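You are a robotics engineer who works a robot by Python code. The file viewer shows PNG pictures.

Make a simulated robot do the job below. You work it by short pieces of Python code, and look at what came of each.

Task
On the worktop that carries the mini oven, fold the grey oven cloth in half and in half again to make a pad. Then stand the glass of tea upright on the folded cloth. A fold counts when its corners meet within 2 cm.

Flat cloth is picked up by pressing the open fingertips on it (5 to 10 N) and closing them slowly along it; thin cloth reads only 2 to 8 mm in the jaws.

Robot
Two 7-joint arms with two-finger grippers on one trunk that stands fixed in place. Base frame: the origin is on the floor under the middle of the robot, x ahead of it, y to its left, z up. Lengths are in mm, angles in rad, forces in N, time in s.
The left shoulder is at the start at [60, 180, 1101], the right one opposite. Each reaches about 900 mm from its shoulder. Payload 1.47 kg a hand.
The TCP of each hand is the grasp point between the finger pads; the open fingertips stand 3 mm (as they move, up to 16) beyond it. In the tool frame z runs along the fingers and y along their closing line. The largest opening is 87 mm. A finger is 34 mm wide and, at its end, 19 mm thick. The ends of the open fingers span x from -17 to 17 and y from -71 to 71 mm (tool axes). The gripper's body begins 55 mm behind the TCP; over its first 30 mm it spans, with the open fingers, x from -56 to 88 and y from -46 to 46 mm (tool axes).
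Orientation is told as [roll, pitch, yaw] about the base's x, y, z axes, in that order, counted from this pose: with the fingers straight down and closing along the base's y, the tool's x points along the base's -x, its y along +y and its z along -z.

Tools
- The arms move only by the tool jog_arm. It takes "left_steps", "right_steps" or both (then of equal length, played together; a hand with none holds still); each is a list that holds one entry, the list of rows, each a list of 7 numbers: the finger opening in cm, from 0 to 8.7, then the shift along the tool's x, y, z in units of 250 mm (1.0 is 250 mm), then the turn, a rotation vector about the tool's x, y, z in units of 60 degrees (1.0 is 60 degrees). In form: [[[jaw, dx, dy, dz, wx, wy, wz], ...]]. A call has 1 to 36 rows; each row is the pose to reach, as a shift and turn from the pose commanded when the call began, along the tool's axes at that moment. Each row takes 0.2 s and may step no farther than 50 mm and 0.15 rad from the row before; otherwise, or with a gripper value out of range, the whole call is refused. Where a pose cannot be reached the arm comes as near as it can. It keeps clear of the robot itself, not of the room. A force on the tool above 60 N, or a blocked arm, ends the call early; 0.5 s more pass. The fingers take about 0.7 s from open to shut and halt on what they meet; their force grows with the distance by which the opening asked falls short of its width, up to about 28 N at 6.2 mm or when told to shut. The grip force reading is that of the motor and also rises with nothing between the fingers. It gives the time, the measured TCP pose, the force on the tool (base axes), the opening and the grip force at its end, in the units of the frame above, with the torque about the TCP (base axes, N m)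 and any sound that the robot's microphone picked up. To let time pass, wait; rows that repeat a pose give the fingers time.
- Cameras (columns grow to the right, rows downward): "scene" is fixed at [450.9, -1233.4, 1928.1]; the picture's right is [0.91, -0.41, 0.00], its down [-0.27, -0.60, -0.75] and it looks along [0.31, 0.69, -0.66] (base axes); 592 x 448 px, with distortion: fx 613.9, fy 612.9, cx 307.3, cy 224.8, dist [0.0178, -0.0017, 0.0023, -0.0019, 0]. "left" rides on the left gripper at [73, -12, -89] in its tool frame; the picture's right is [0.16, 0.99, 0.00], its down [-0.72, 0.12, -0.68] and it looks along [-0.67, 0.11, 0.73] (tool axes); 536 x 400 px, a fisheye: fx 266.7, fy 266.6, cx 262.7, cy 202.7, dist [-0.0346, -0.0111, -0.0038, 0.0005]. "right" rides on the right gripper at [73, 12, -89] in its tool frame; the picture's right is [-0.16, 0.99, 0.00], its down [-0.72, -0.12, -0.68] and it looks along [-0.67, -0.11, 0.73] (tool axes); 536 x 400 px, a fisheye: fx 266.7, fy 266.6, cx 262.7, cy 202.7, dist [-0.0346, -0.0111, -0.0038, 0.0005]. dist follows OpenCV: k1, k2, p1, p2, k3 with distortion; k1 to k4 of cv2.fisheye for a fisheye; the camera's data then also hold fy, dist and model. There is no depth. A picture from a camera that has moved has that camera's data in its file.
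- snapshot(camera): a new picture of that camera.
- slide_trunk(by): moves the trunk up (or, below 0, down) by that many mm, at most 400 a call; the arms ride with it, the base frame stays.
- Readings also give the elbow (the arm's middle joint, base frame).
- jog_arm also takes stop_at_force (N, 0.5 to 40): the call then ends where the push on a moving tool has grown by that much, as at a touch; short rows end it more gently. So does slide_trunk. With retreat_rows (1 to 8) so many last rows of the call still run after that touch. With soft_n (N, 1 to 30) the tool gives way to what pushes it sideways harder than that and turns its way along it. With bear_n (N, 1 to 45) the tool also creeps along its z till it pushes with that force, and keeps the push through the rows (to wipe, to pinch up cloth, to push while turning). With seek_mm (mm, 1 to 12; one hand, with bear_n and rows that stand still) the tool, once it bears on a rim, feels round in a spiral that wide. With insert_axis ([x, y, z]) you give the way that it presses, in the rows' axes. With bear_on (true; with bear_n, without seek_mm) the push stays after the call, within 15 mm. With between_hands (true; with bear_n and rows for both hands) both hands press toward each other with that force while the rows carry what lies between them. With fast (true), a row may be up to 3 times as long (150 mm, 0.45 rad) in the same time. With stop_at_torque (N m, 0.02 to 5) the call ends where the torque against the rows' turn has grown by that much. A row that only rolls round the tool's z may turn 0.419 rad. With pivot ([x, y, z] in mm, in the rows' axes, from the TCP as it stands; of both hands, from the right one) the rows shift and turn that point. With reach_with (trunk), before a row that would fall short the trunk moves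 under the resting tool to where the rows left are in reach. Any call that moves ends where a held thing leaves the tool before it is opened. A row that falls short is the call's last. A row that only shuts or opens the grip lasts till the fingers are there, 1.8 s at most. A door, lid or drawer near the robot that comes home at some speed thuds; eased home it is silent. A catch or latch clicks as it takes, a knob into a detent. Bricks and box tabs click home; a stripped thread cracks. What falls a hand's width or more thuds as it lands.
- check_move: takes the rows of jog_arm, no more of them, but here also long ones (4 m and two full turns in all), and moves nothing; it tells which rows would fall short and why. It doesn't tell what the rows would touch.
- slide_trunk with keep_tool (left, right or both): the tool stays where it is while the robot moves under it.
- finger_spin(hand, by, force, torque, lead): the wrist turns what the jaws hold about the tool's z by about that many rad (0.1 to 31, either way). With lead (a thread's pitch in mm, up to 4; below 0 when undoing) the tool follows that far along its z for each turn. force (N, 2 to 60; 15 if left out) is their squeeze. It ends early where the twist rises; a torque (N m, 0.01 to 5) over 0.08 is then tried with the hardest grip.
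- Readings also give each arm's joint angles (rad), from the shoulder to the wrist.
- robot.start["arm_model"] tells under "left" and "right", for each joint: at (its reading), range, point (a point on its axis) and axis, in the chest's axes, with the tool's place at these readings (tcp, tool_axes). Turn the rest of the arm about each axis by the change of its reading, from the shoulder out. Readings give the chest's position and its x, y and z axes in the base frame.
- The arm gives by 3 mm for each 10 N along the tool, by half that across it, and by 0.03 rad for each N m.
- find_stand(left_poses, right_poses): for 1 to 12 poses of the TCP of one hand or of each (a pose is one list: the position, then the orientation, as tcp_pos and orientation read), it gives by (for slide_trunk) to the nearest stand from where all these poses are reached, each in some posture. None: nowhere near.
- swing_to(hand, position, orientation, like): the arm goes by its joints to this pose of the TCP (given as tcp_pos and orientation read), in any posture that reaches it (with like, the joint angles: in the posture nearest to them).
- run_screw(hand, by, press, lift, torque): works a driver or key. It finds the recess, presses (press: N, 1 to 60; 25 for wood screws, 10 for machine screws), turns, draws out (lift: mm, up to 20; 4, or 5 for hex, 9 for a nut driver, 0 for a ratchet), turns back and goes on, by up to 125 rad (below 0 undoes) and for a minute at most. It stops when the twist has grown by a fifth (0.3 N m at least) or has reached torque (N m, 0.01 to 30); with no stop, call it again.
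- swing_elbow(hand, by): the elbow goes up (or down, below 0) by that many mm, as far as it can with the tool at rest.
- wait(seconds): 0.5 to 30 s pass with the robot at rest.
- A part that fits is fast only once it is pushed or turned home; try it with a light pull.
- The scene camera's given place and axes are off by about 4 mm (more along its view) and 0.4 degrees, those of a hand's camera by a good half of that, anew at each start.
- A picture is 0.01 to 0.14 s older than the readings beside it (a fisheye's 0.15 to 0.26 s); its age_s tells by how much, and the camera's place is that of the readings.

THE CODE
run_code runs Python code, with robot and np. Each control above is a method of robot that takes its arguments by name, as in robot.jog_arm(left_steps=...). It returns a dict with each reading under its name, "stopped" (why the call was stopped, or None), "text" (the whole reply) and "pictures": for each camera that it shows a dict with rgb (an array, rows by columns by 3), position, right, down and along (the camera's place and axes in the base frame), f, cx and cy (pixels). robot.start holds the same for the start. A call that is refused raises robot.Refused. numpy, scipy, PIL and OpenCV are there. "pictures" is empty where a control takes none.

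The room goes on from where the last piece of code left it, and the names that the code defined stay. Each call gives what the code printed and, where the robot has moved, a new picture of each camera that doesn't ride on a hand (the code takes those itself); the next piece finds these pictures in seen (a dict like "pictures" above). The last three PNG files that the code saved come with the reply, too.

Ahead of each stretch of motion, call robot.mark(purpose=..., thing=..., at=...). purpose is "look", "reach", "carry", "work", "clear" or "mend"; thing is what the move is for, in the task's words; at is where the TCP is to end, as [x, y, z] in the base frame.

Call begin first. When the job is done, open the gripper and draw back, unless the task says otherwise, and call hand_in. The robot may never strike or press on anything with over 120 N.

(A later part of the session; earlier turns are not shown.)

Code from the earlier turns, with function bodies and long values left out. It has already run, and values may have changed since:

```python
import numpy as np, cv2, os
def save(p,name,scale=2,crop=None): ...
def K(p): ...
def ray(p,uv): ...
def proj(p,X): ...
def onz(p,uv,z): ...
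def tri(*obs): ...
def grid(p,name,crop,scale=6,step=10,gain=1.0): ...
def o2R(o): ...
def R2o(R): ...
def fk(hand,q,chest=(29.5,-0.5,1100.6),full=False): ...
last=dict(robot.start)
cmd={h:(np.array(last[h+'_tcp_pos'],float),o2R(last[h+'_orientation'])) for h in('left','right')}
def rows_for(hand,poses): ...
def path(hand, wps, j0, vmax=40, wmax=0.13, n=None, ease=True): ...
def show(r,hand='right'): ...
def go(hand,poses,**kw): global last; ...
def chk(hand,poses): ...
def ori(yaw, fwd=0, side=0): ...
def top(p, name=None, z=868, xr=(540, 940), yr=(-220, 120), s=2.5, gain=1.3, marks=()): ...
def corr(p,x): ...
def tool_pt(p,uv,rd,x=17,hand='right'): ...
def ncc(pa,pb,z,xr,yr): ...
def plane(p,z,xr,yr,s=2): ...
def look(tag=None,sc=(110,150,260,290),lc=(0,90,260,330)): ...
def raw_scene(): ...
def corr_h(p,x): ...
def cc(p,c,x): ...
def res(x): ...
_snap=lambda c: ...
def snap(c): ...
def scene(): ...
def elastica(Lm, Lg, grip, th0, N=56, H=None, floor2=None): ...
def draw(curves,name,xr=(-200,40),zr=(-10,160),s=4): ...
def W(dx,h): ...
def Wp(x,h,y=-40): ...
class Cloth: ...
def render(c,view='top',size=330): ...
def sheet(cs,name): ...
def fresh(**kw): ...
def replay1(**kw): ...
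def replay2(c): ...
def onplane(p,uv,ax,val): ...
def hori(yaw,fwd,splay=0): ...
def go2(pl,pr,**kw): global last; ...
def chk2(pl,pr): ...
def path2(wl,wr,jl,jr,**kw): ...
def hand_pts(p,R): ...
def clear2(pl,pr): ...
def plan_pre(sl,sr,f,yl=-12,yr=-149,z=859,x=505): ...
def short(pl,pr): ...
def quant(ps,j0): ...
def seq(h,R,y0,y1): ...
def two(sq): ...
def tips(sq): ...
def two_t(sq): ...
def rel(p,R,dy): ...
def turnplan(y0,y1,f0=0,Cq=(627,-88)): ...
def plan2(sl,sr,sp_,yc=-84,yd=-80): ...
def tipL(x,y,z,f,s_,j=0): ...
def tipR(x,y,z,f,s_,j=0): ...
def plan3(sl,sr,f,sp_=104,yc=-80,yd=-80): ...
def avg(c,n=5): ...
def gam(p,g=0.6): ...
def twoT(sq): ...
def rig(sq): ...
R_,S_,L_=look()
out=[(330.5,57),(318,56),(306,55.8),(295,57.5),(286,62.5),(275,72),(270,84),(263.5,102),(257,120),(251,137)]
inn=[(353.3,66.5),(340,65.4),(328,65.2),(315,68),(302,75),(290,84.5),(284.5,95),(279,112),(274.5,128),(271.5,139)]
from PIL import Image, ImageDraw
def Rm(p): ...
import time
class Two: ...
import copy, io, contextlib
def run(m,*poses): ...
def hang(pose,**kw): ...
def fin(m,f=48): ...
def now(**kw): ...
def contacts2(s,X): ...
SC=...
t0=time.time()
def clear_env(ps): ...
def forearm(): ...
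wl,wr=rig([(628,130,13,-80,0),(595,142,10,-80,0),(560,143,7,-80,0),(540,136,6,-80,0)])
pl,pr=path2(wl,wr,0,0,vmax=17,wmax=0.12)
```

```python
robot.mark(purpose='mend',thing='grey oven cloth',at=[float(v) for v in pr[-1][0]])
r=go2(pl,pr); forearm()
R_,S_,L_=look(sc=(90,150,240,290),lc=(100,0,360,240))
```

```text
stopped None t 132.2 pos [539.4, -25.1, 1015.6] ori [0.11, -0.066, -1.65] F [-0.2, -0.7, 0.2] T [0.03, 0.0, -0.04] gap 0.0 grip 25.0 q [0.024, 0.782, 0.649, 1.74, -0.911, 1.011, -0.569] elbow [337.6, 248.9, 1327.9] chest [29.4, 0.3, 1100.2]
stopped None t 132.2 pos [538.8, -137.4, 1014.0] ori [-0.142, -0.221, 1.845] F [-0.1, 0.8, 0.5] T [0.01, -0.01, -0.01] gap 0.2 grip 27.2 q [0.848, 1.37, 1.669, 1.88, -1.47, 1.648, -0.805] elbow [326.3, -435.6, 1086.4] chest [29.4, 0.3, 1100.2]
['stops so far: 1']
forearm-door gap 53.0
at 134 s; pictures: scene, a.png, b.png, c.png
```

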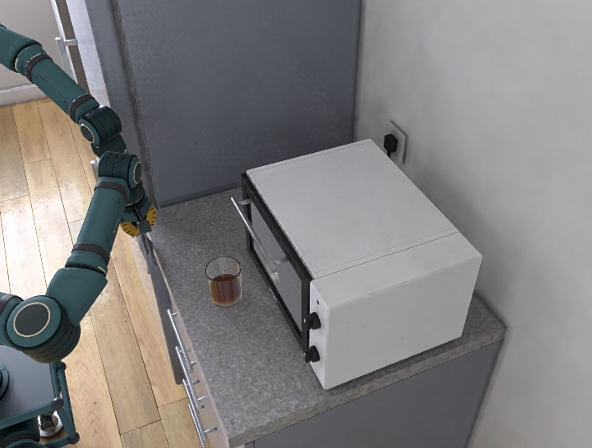

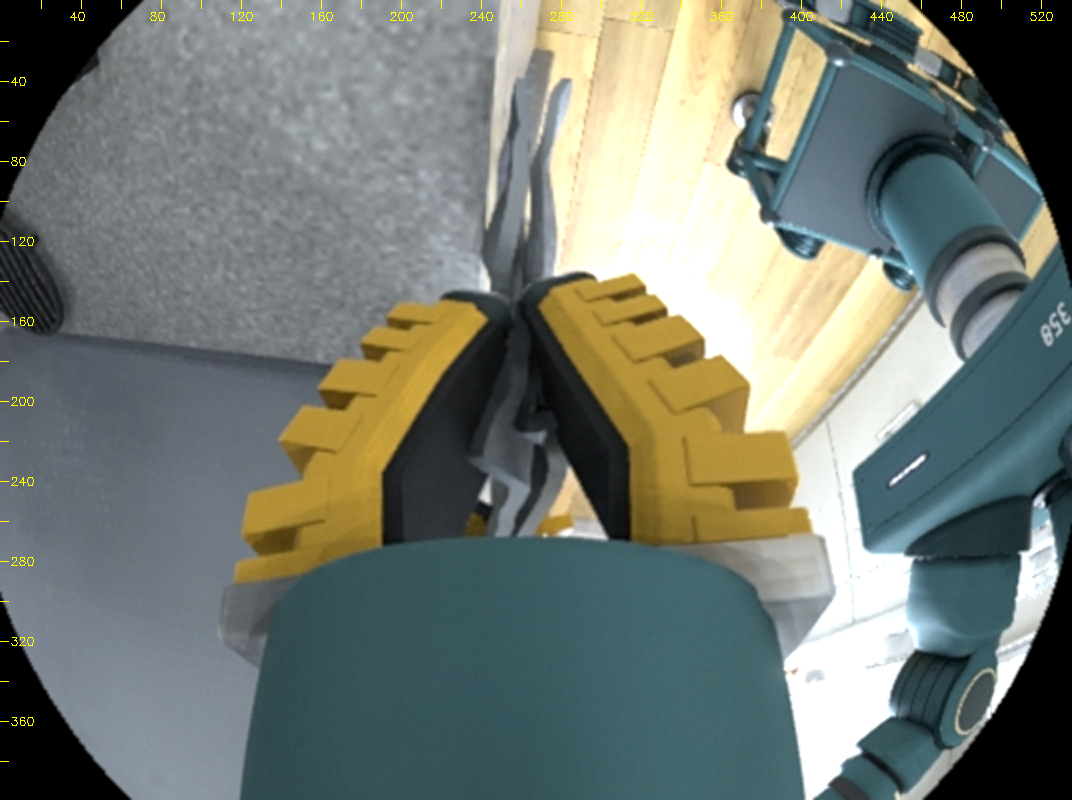

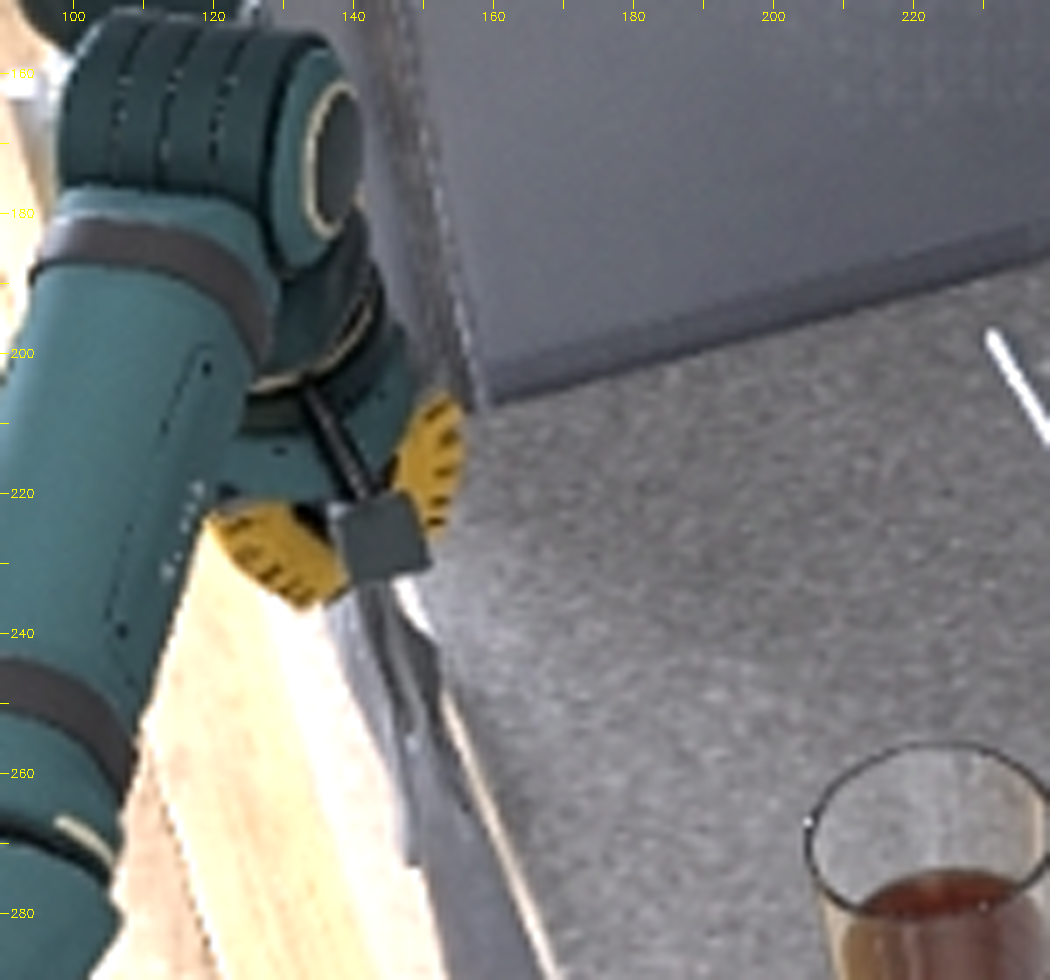

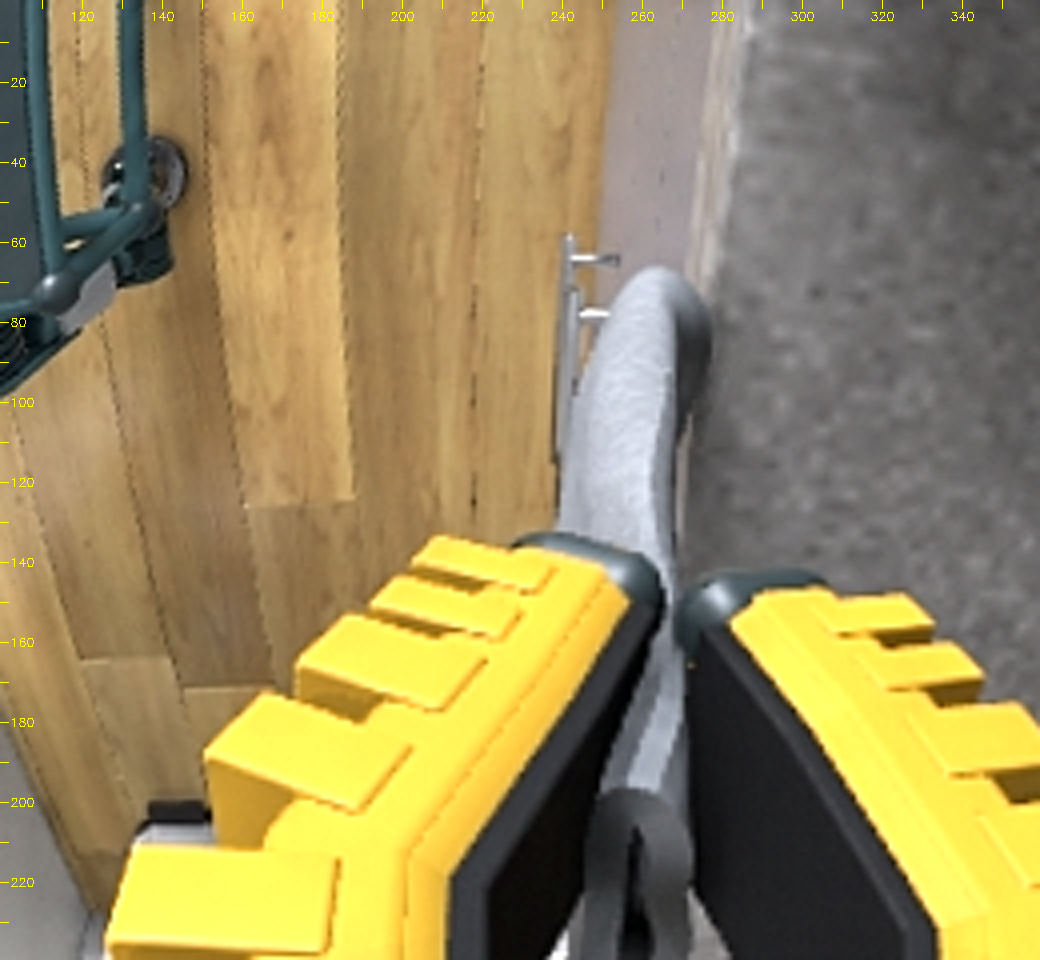

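```python
print(onz(L_,(277,85),868),onz(R_,(257,42),868),onz(R_,(281,39),868))
wl,wr=rig([(533,120,6,-80,0),(536,90,8,-80,0),(562,78,12,-80,0),(605,76,19,-80,0),(648,75,27,-80,0),(680,72,37,-80,0)])
pl,pr=path2(wl,wr,0,0,vmax=14,wmax=0.12)
print(len(pl)); tx=short(pl,pr); print(tx); clear_env(pl); clear_env(pr); clear2(pl,pr)
if tx.startswith('every row'):
    robot.mark(purpose='work',thing='grey oven cloth',at=[float(v) for v in pr[-1][0]])
    r=go2(pl,pr); forearm()
    R_,S_,L_=look()
```

```text
[566.2838 -36.911  868.    ] [ 557.4859 -140.1337  868.    ] [ 538.1459 -145.8257  868.    ]
18
every row is in reach
fridge,worktop,oven,handle,glass [ 20.  65. 159. 173. 178.] max wrist x 559.0
fridge,worktop,oven,handle,glass [203.  65.  84.  67.  33.] max wrist x 566.0
hand-hand [18. 18. 18. 18. 18. 18. 18. 18. 18. 18. 18. 18. 18. 18. 18. 18. 18. 18.]
stopped None t 137.4 pos [672.6, -26.8, 948.8] ori [0.65, -0.01, -1.677] F [0.3, -0.3, 0.0] T [-0.03, 0.02, -0.02] gap 0.0 grip 23.9 q [-0.126, 0.935, 0.321, 1.641, -1.674, 0.609, -0.063] elbow [370.2, 194.6, 1290.0] chest [30.4, 1.3, 1097.9]
stopped None t 137.4 pos [672.1, -138.4, 948.1] ori [-0.656, -0.05, 1.917] F [1.0, -1.0, -1.2] T [-0.03, 0.02, -0.05] gap 0.2 grip 25.8 q [0.843, 1.503, 1.52, 1.759, -2.039, 1.203, -0.977] elbow [327.2, -418.4, 1035.3] chest [30.4, 1.3, 1097.9]
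['stops so far: 1']
forearm-door gap 33.0
at 139 s; pictures: scene, a.png, b.png, c.png
```

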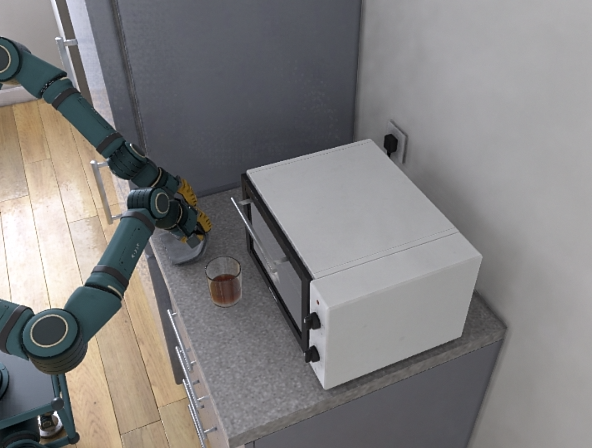

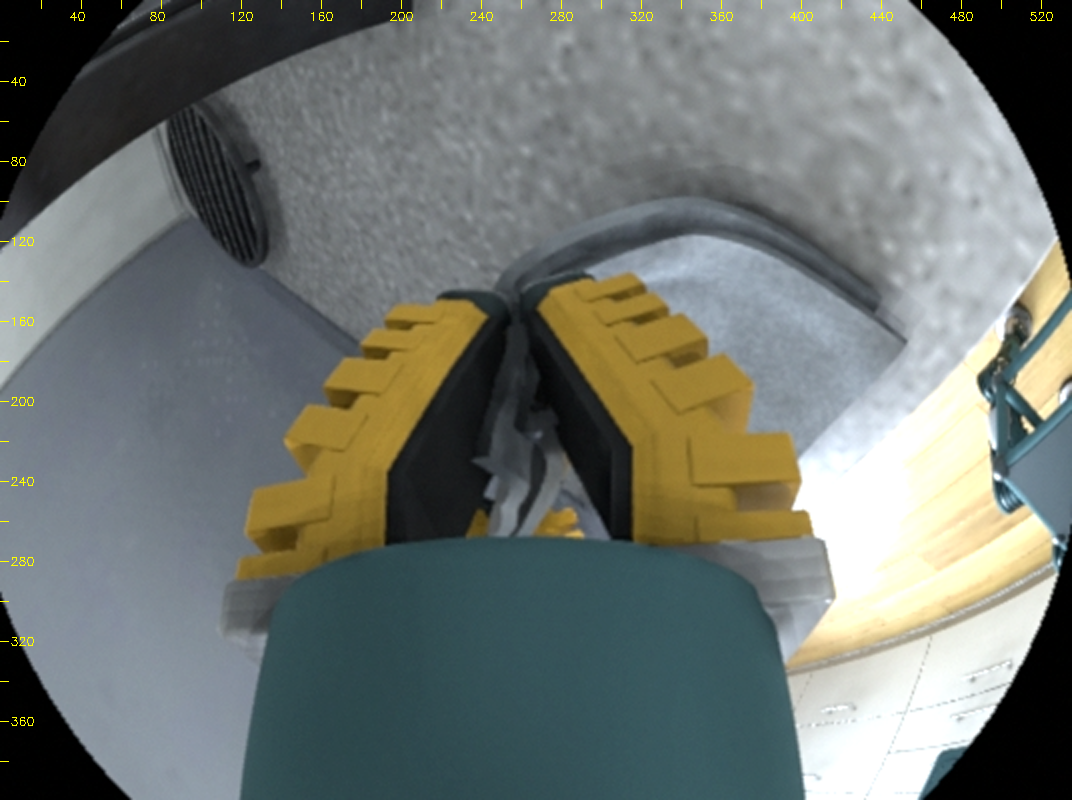

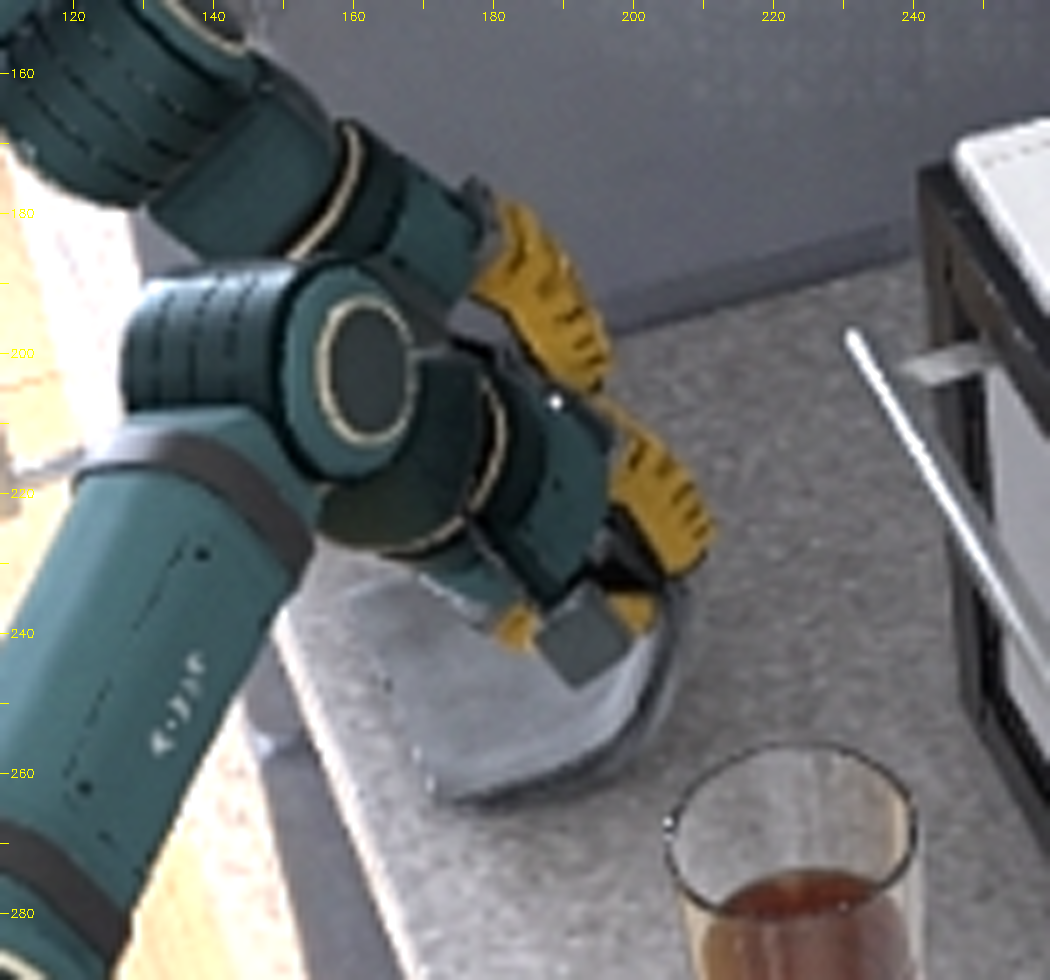

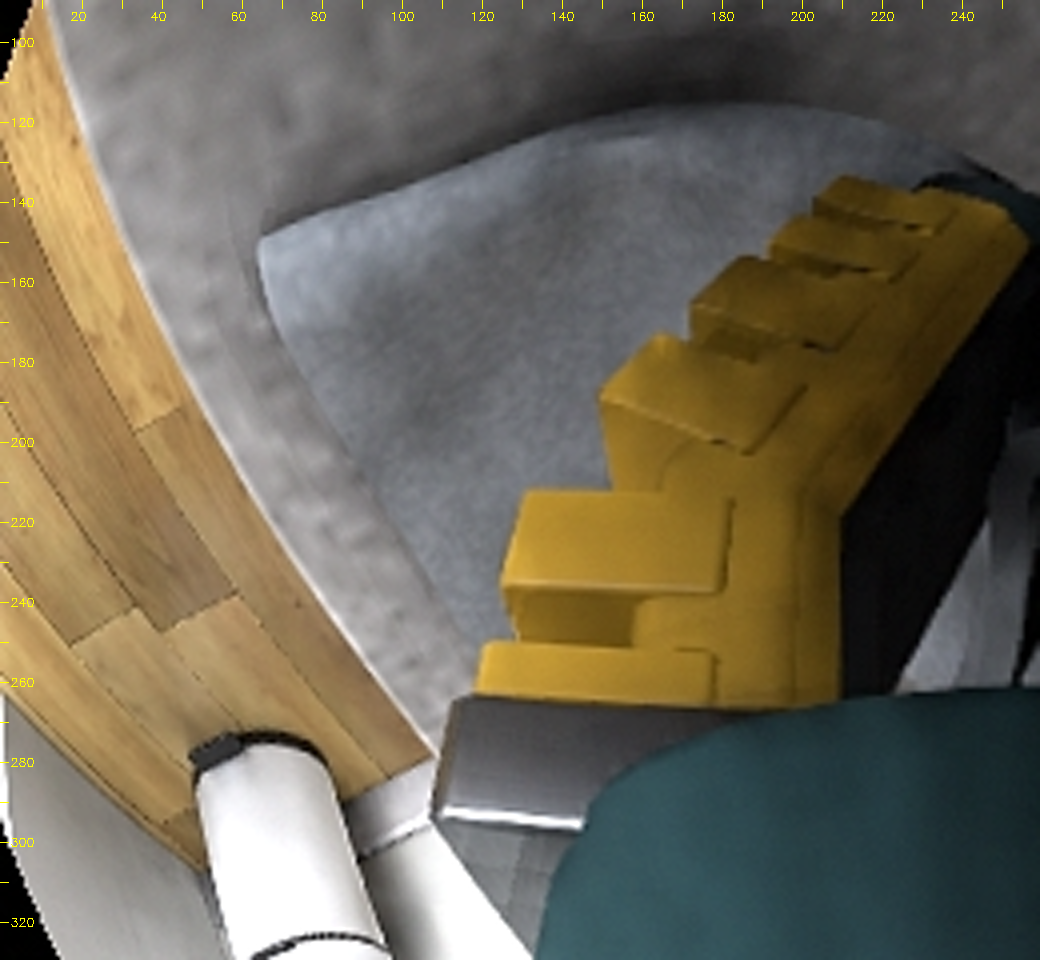

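```python
grid(R_,'a.png',(390,105,480,195),11,5,gain=1.2)
grid(S_,'b.png',(150,222,215,275),15,5,gain=1.4)
for z in (864.5,867): print(z,'outer',onz(R_,(438,151),z),'inner',onz(R_,(452.5,170),z+2))
print('scene inner',onz(S_,(171.5,263.5),868),'crease',onz(S_,(158.5,235.5),869),'left cam crease',onz(L_,(64,150),869),onz(L_,(64,150),873))
```

```text
864.5 outer [ 604.9359 -148.229   864.5   ] inner [ 590.5214 -144.7524  866.5   ]
867 outer [ 605.5163 -149.6686  867.    ] inner [ 591.3674 -146.2746  869.    ]
scene inner [ 592.5275 -137.7851  868.    ] crease [588.8546 -26.6703 869.    ] left cam crease [589.5066 -18.4128 869.    ] [590.231  -16.4057 873.    ]
at 139 s; pictures: a.png, b.png
```

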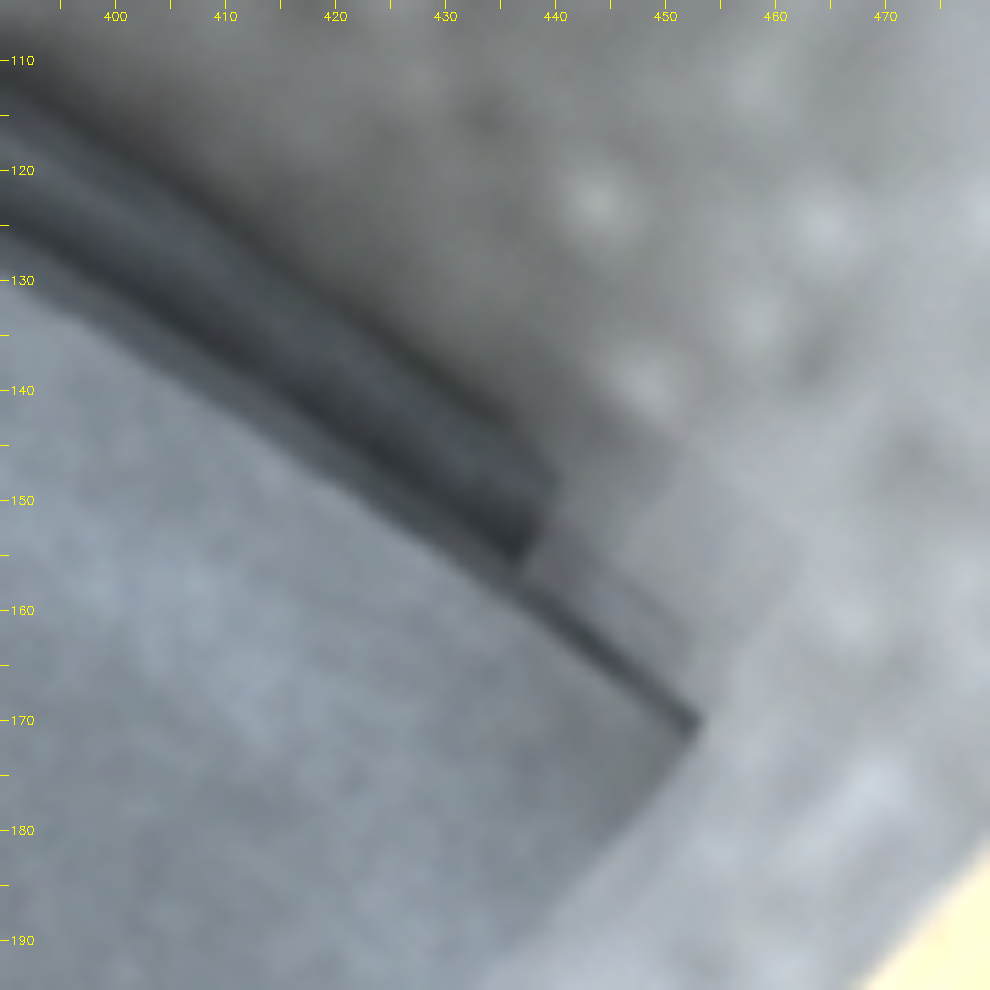

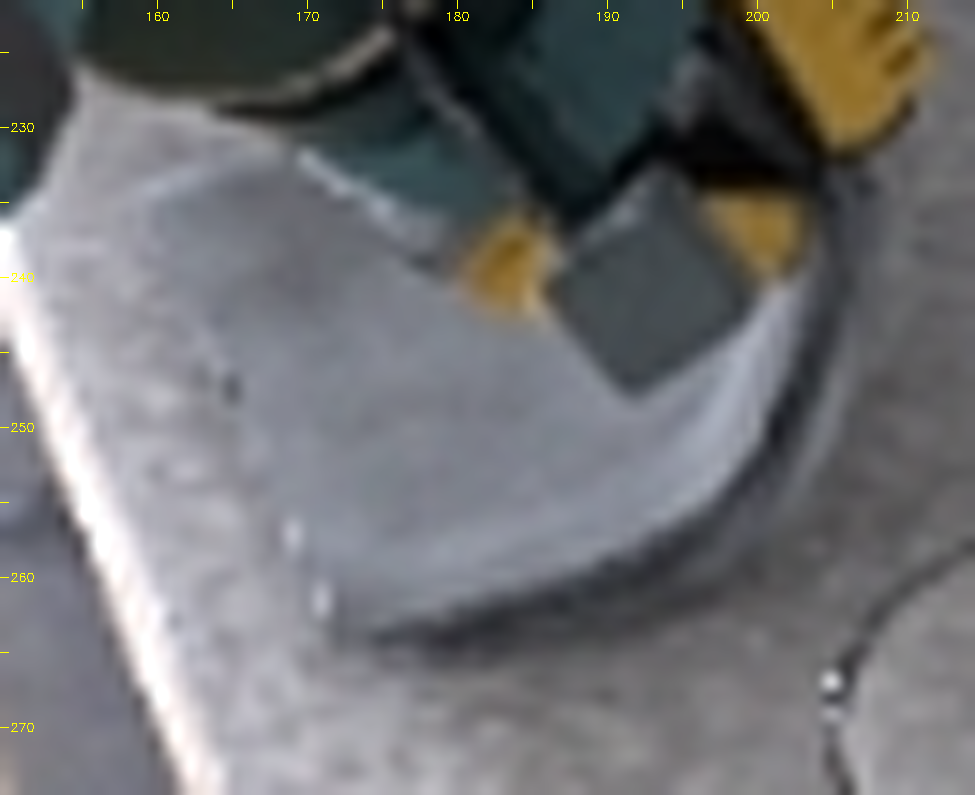

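```python
print('outer',onz(R_,(440,148),865.5),'inner',onz(R_,(452.5,170),871))
out2=[(440,148),(420,133),(395,117),(370,105),(345,100),(320,103),(295,112),(270,125),(255,137)]
q_=np.array([onplane(R_,uv,1,-149.5) for uv in out2]); print(q_[:,[0,2]].round().tolist(),np.linalg.norm(np.diff(q_,axis=0),axis=1).sum())
im_=Image.new('RGB',(900,600),'white'); d_=ImageDraw.Draw(im_)
px=lambda X:[((x-560)*6,560-z*6) for x,z in X]
d_.line(px(q_[:,[0,2]]-[0,865]),fill='black',width=3)
m=hang((548,141,12),Lb=26,mt=.6,L=(133,133),g=7); print(run(m,(548,80,12),(605,76,19),(648,75,27),(680,72,37)))
for p_,col in (((680,72,37),'red'),((668,58,47),'orange'),((648,43,53),'green'),((632,27,52),'blue')):
    print(run(m,p_),m.X[:,-1,0].round())
    for a in (0,1): d_.line(px(m.X[a]),fill=col,width=2)
im_.save('a.png')
wl,wr=rig([(668,58,47,-80,0.5),(648,43,53,-80,2),(631,27,52,-80,3)])
pl,pr=path2(wl,wr,0,0,vmax=12,wmax=0.10)
print(len(pl)); tx=short(pl,pr); print(tx); clear_env(pl); clear_env(pr); clear2(pl,pr)
```

```text
outer [ 605.2427 -151.4193  865.5   ] inner [ 592.0443 -147.4923  871.    ]
[[604.0, 862.0], [620.0, 861.0], [638.0, 862.0], [655.0, 865.0], [668.0, 874.0], [677.0, 889.0], [682.0, 907.0], [686.0, 924.0], [686.0, 935.0]] 131.69334624124832
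[np.float64(6.8), np.float64(5.3), np.float64(10.3), np.float64(10.8)]
[np.float64(10.8)] [602. 591.]
[np.float64(11.2)] [602. 590.]
[np.float64(11.5)] [602. 590.]
[np.float64(11.5)] [601. 590.]
9
every row is in reach
fridge,worktop,oven,handle,glass [ 20.  11. 161. 175. 177.] max wrist x 553.0
fridge,worktop,oven,handle,glass [203.  11.  86.  71.  23.] max wrist x 562.0
hand-hand [18. 18. 17. 17. 16. 16. 16. 15. 15.]
at 139 s; pictures: scene, a.png
```

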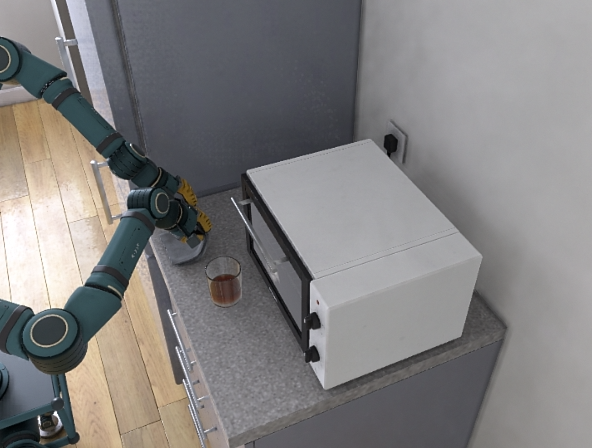

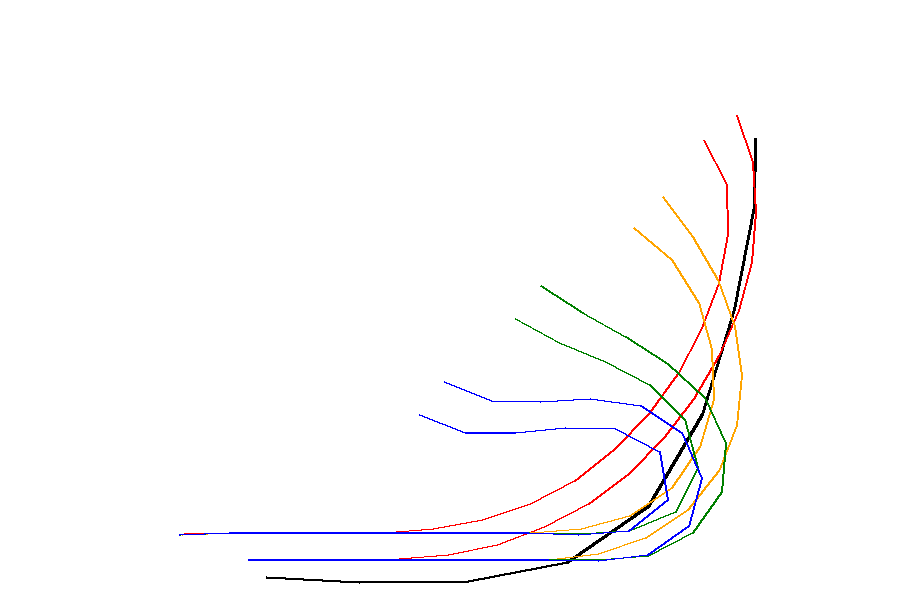

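```python
wl,wr=rig([(668,58,47,-80.5,0.5),(648,43,53,-81,2),(631,27,52,-81,3)])
pl,pr=path2(wl,wr,0,0,vmax=12,wmax=0.10)
robot.mark(purpose='work',thing='grey oven cloth',at=[float(v) for v in pr[-1][0]])
r=go2(pl,pr); forearm()
R_,S_,L_=look(sc=(110,170,240,290),lc=(60,90,340,340))
```

```text
stopped None t 141.5 pos [617.6, -27.6, 900.5] ori [0.909, 0.016, -1.673] F [0.0, -1.1, 0.3] T [-0.01, -0.04, 0.03] gap 0.0 grip 24.5 q [-0.094, 1.004, 0.323, 1.943, -2.443, 0.89, 0.668] elbow [380.7, 197.3, 1270.9] chest [30.2, 0.8, 1099.5]
stopped None t 141.5 pos [622.9, -138.5, 901.7] ori [-0.908, 0.041, 1.917] F [-0.8, -0.2, -0.1] T [0.01, 0.03, 0.01] gap 0.2 grip 25.6 q [1.054, 1.644, 1.41, 2.058, -2.508, 1.072, -0.824] elbow [272.6, -449.2, 965.9] chest [30.2, 0.8, 1099.5]
['stops so far: 1']
forearm-door gap 75.0
at 144 s; pictures: scene, a.png, b.png, c.png
```

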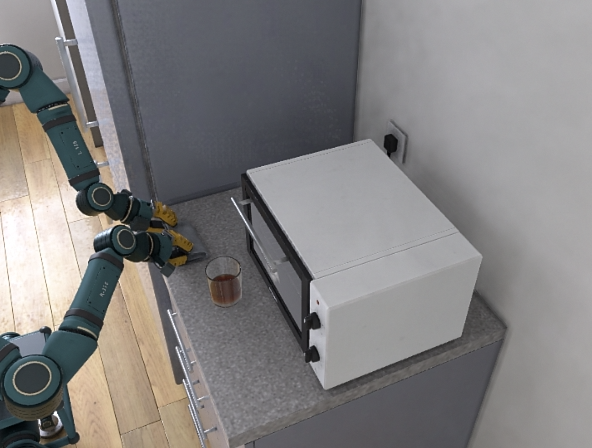

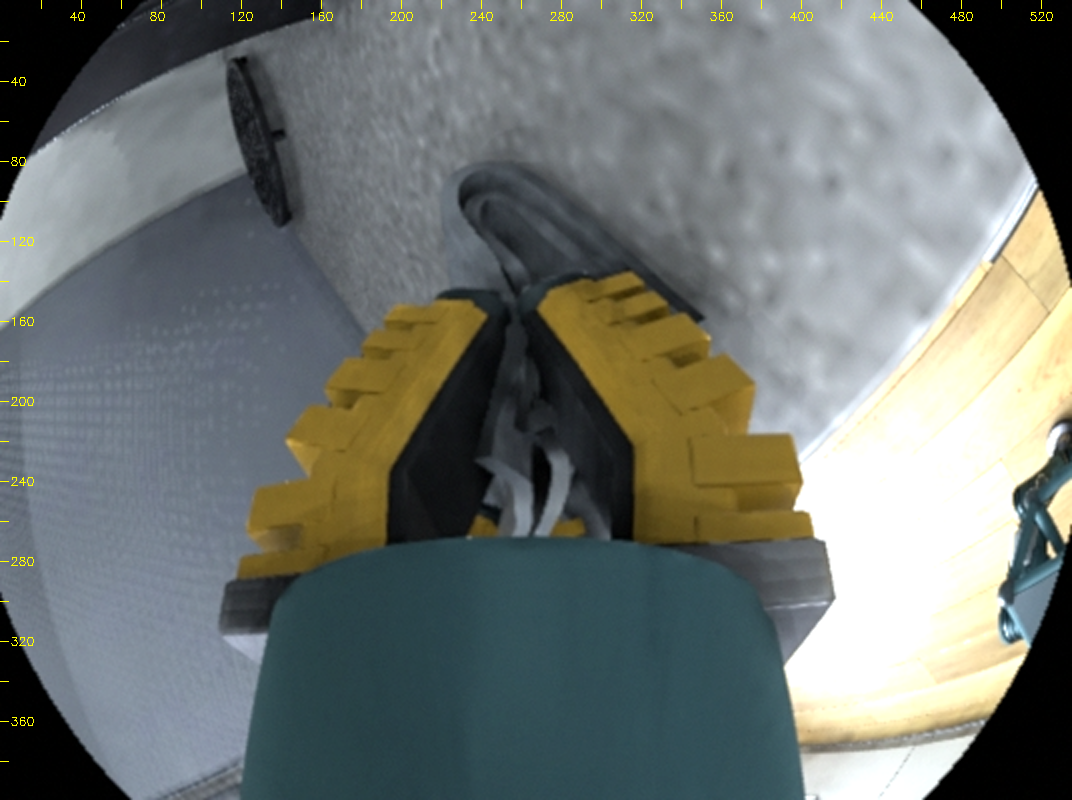

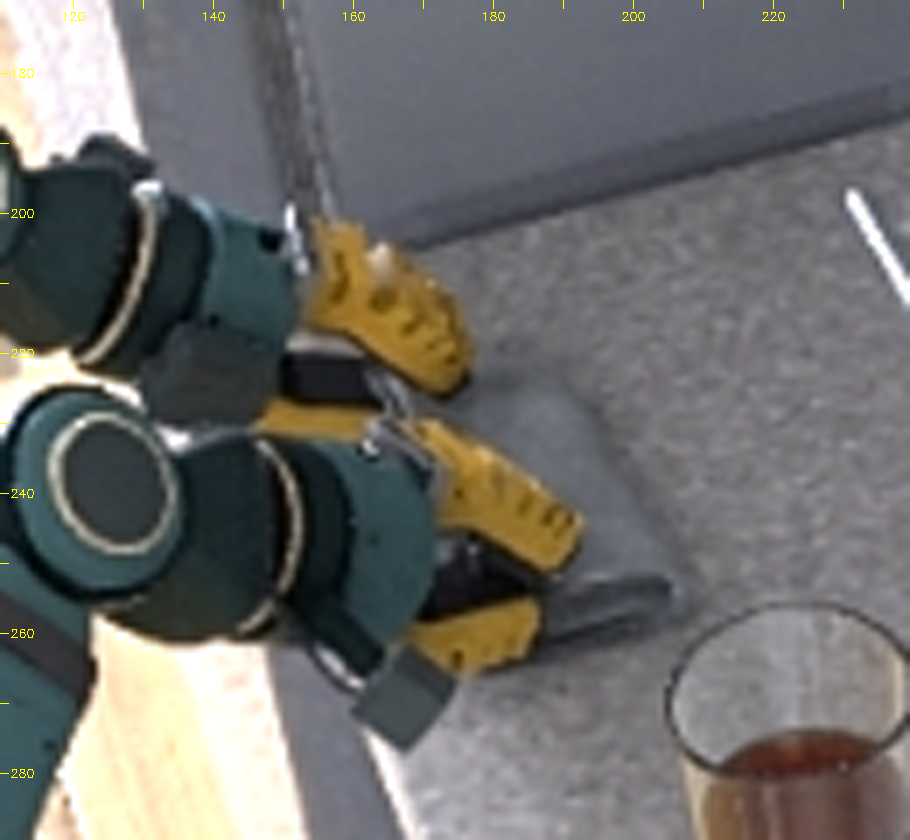

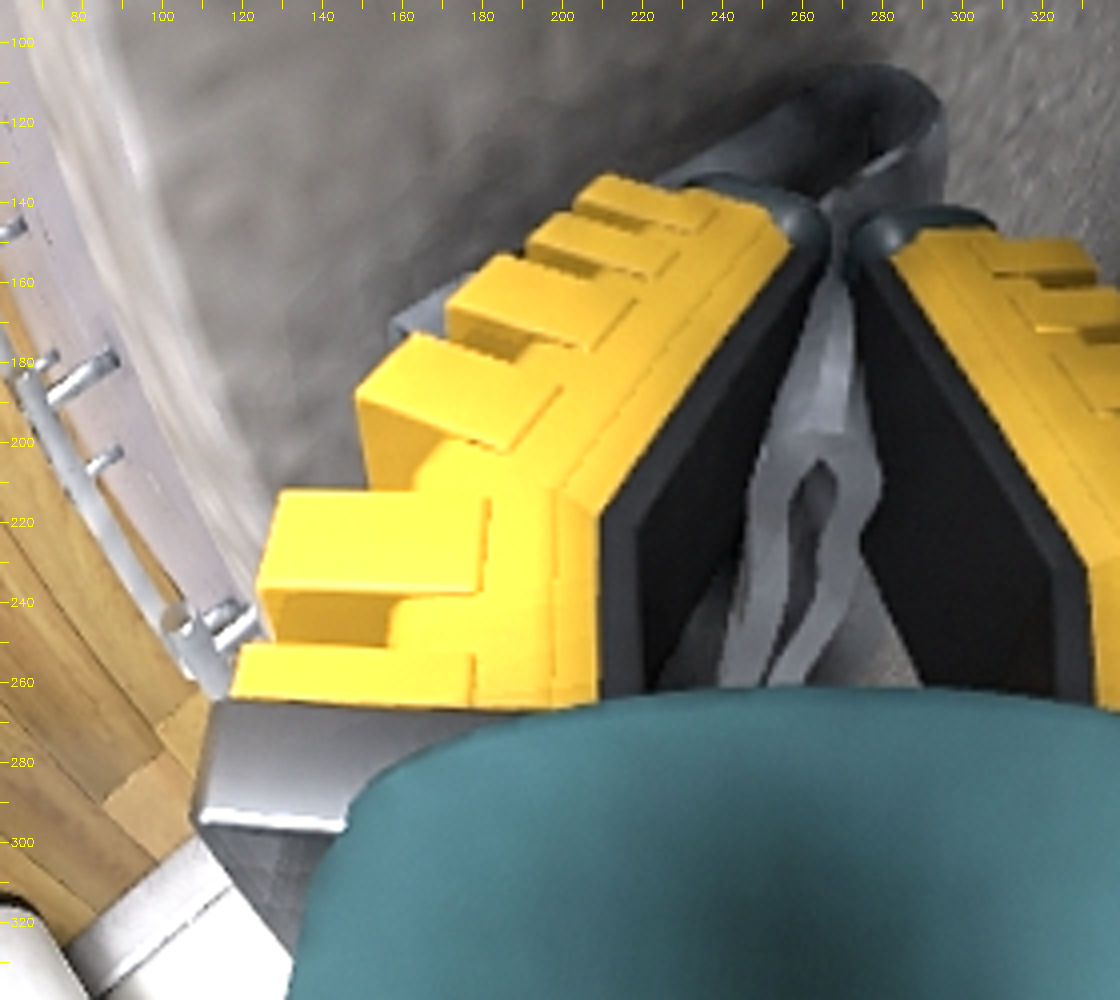

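```python
print('outer lower',onz(R_,(351.5,158.5),865.5),'left crease lower',onz(L_,(157,168),869))
print('loop R',onplane(R_,(228,92),1,-150),onplane(R_,(240,82),1,-150))
for yy in (-150,-153,-156): print(yy,'held outer',onplane(R_,(238,229),1,yy),'held inner',onplane(R_,(270,203),1,yy))
for yy in (-20,-17,-14): print(yy,'held crease',onplane(L_,(265,199),1,yy))
grid(R_,'a.png',(200,70,380,280),5,10,gain=1.5)
grid(S_,'b.png',(150,215,215,280),15,5,gain=1.5)
```

```text
outer lower [ 603.6096 -152.0274  865.5   ] left crease lower [584.9153 -16.1809 869.    ]
loop R [ 674.8 -150.   882.2] [ 680.1 -150.   870.8]
-150 held outer [ 605.5 -150.   924.1] held inner [ 607.4 -150.   908.6]
-153 held outer [ 604.3 -153.   925. ] held inner [ 606.1 -153.   910.1]
-156 held outer [ 603.1 -156.   926. ] held inner [ 604.8 -156.   911.6]
-20 held crease [604.  -20.  909.4]
-17 held crease [601.6 -17.  910.9]
-14 held crease [599.1 -14.  912.5]
at 144 s; pictures: a.png, b.png
```

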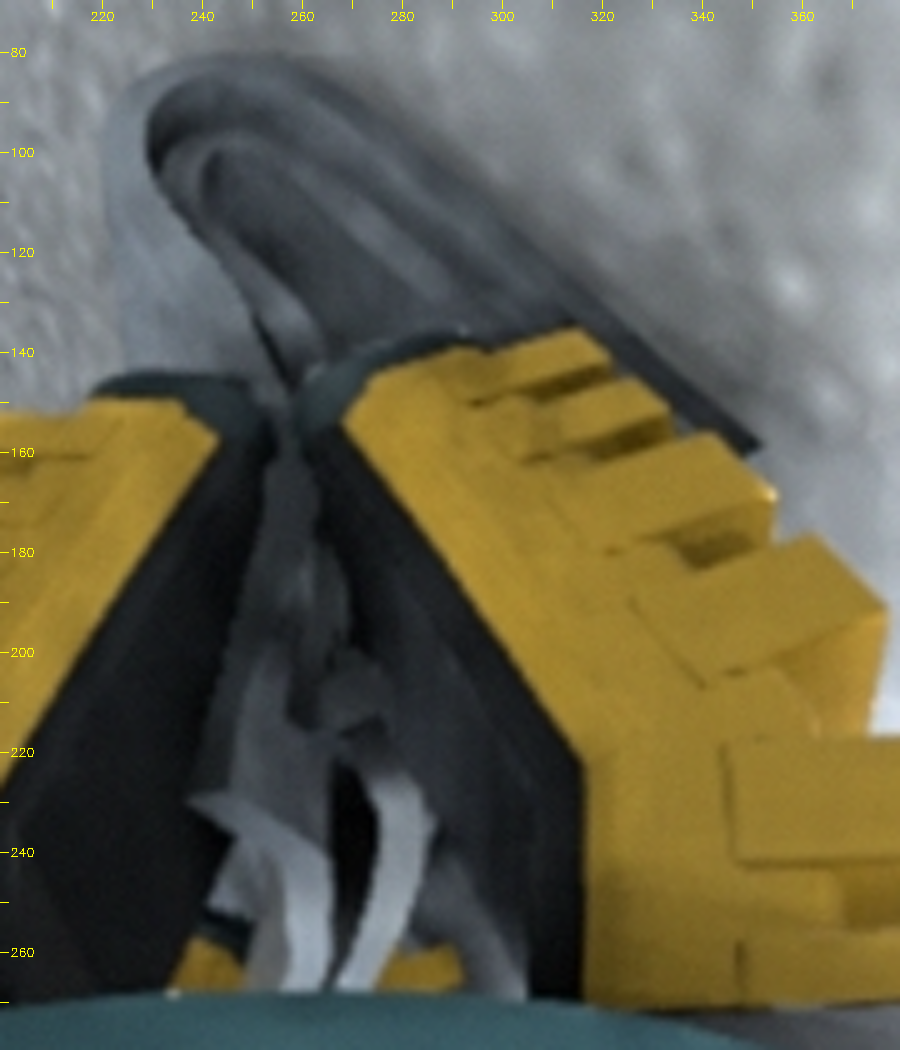

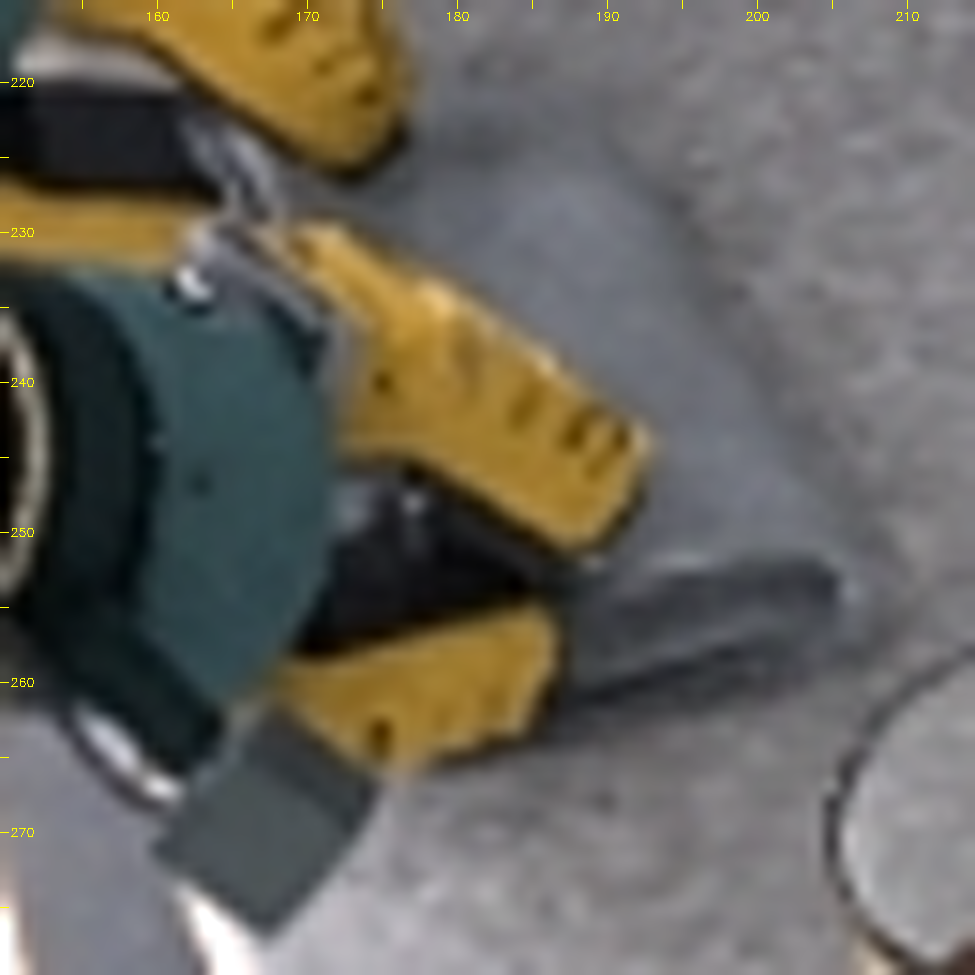

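```python
p0,R0=cmd['left']
o_=[((-2,0,-1),0),((-4,0,-2),0),((-3,0,0),12),((-2,0,1),12),((-3,0,1),12),((-10,0,1),12),((-21,0,1),12),((-34,1,1),12),((-48,2,3),12),((-64,6,8),12),((-82,14,20),12),((-98,26,38),12),((-110,39,56),12),((-117,48,68),12),((-120,52,73),12)]
pl=[(p0+np.array(d),R0,j) for d,j in o_]
chk('left',pl); clear_env(pl); clear2(pl,[(cmd['right'][0],cmd['right'][1],0)]*len(pl))
```

```text
every row is in reach
fridge,worktop,oven,handle,glass [ 25.   9. 197. 239. 191.] max wrist x 467.0
hand-hand [ 15.  14.  15.  15.  15.  15.  21.  25.  32.  39.  55.  78.  99. 110. 115.]
at 147 s; pictures: scene
```

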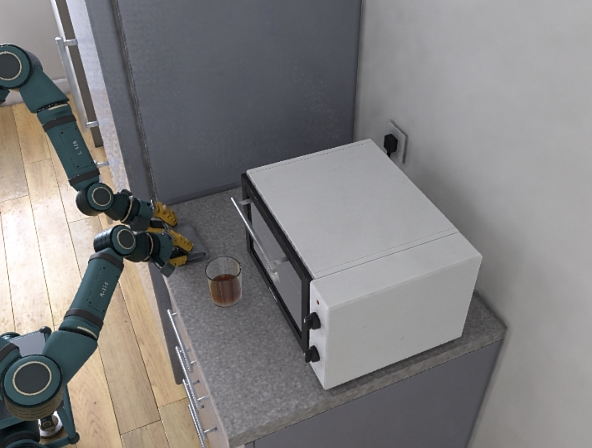

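```python
o_=[((-2,0,0),0),((-3,0,2),0),((-2,0,5),12),((-1,0,6),12),((-2,0,6),12),((-9,0,6),12),((-20,0,6),12),((-33,1,6),12),((-48,2,7),12),((-64,6,12),12),((-82,14,23),12),((-98,26,40),12),((-110,39,57),12),((-117,48,68),12),((-120,52,73),12)]
pl=[(p0+np.array(d),R0,j) for d,j in o_]
robot.mark(purpose='clear',thing='grey oven cloth',at=[float(v) for v in pl[-1][0]])
r=go('left',pl)
R_,S_,L_=look(sc=(110,170,240,290),lc=(160,40,420,280))
```

```text
stopped None t 151.1 pos [497.1, 25.9, 972.2] ori [0.911, 0.015, -1.675] F [0.0, 0.1, 0.2] T [-0.01, 0.03, 0.01] gap 14.3 grip 5.8 q [-0.051, 0.67, 0.408, 2.421, -2.419, 1.002, 0.799] elbow [312.6, 242.1, 1356.8] chest [30.2, 0.9, 1099.5]
at 151 s; pictures: scene, a.png, b.png, c.png
```

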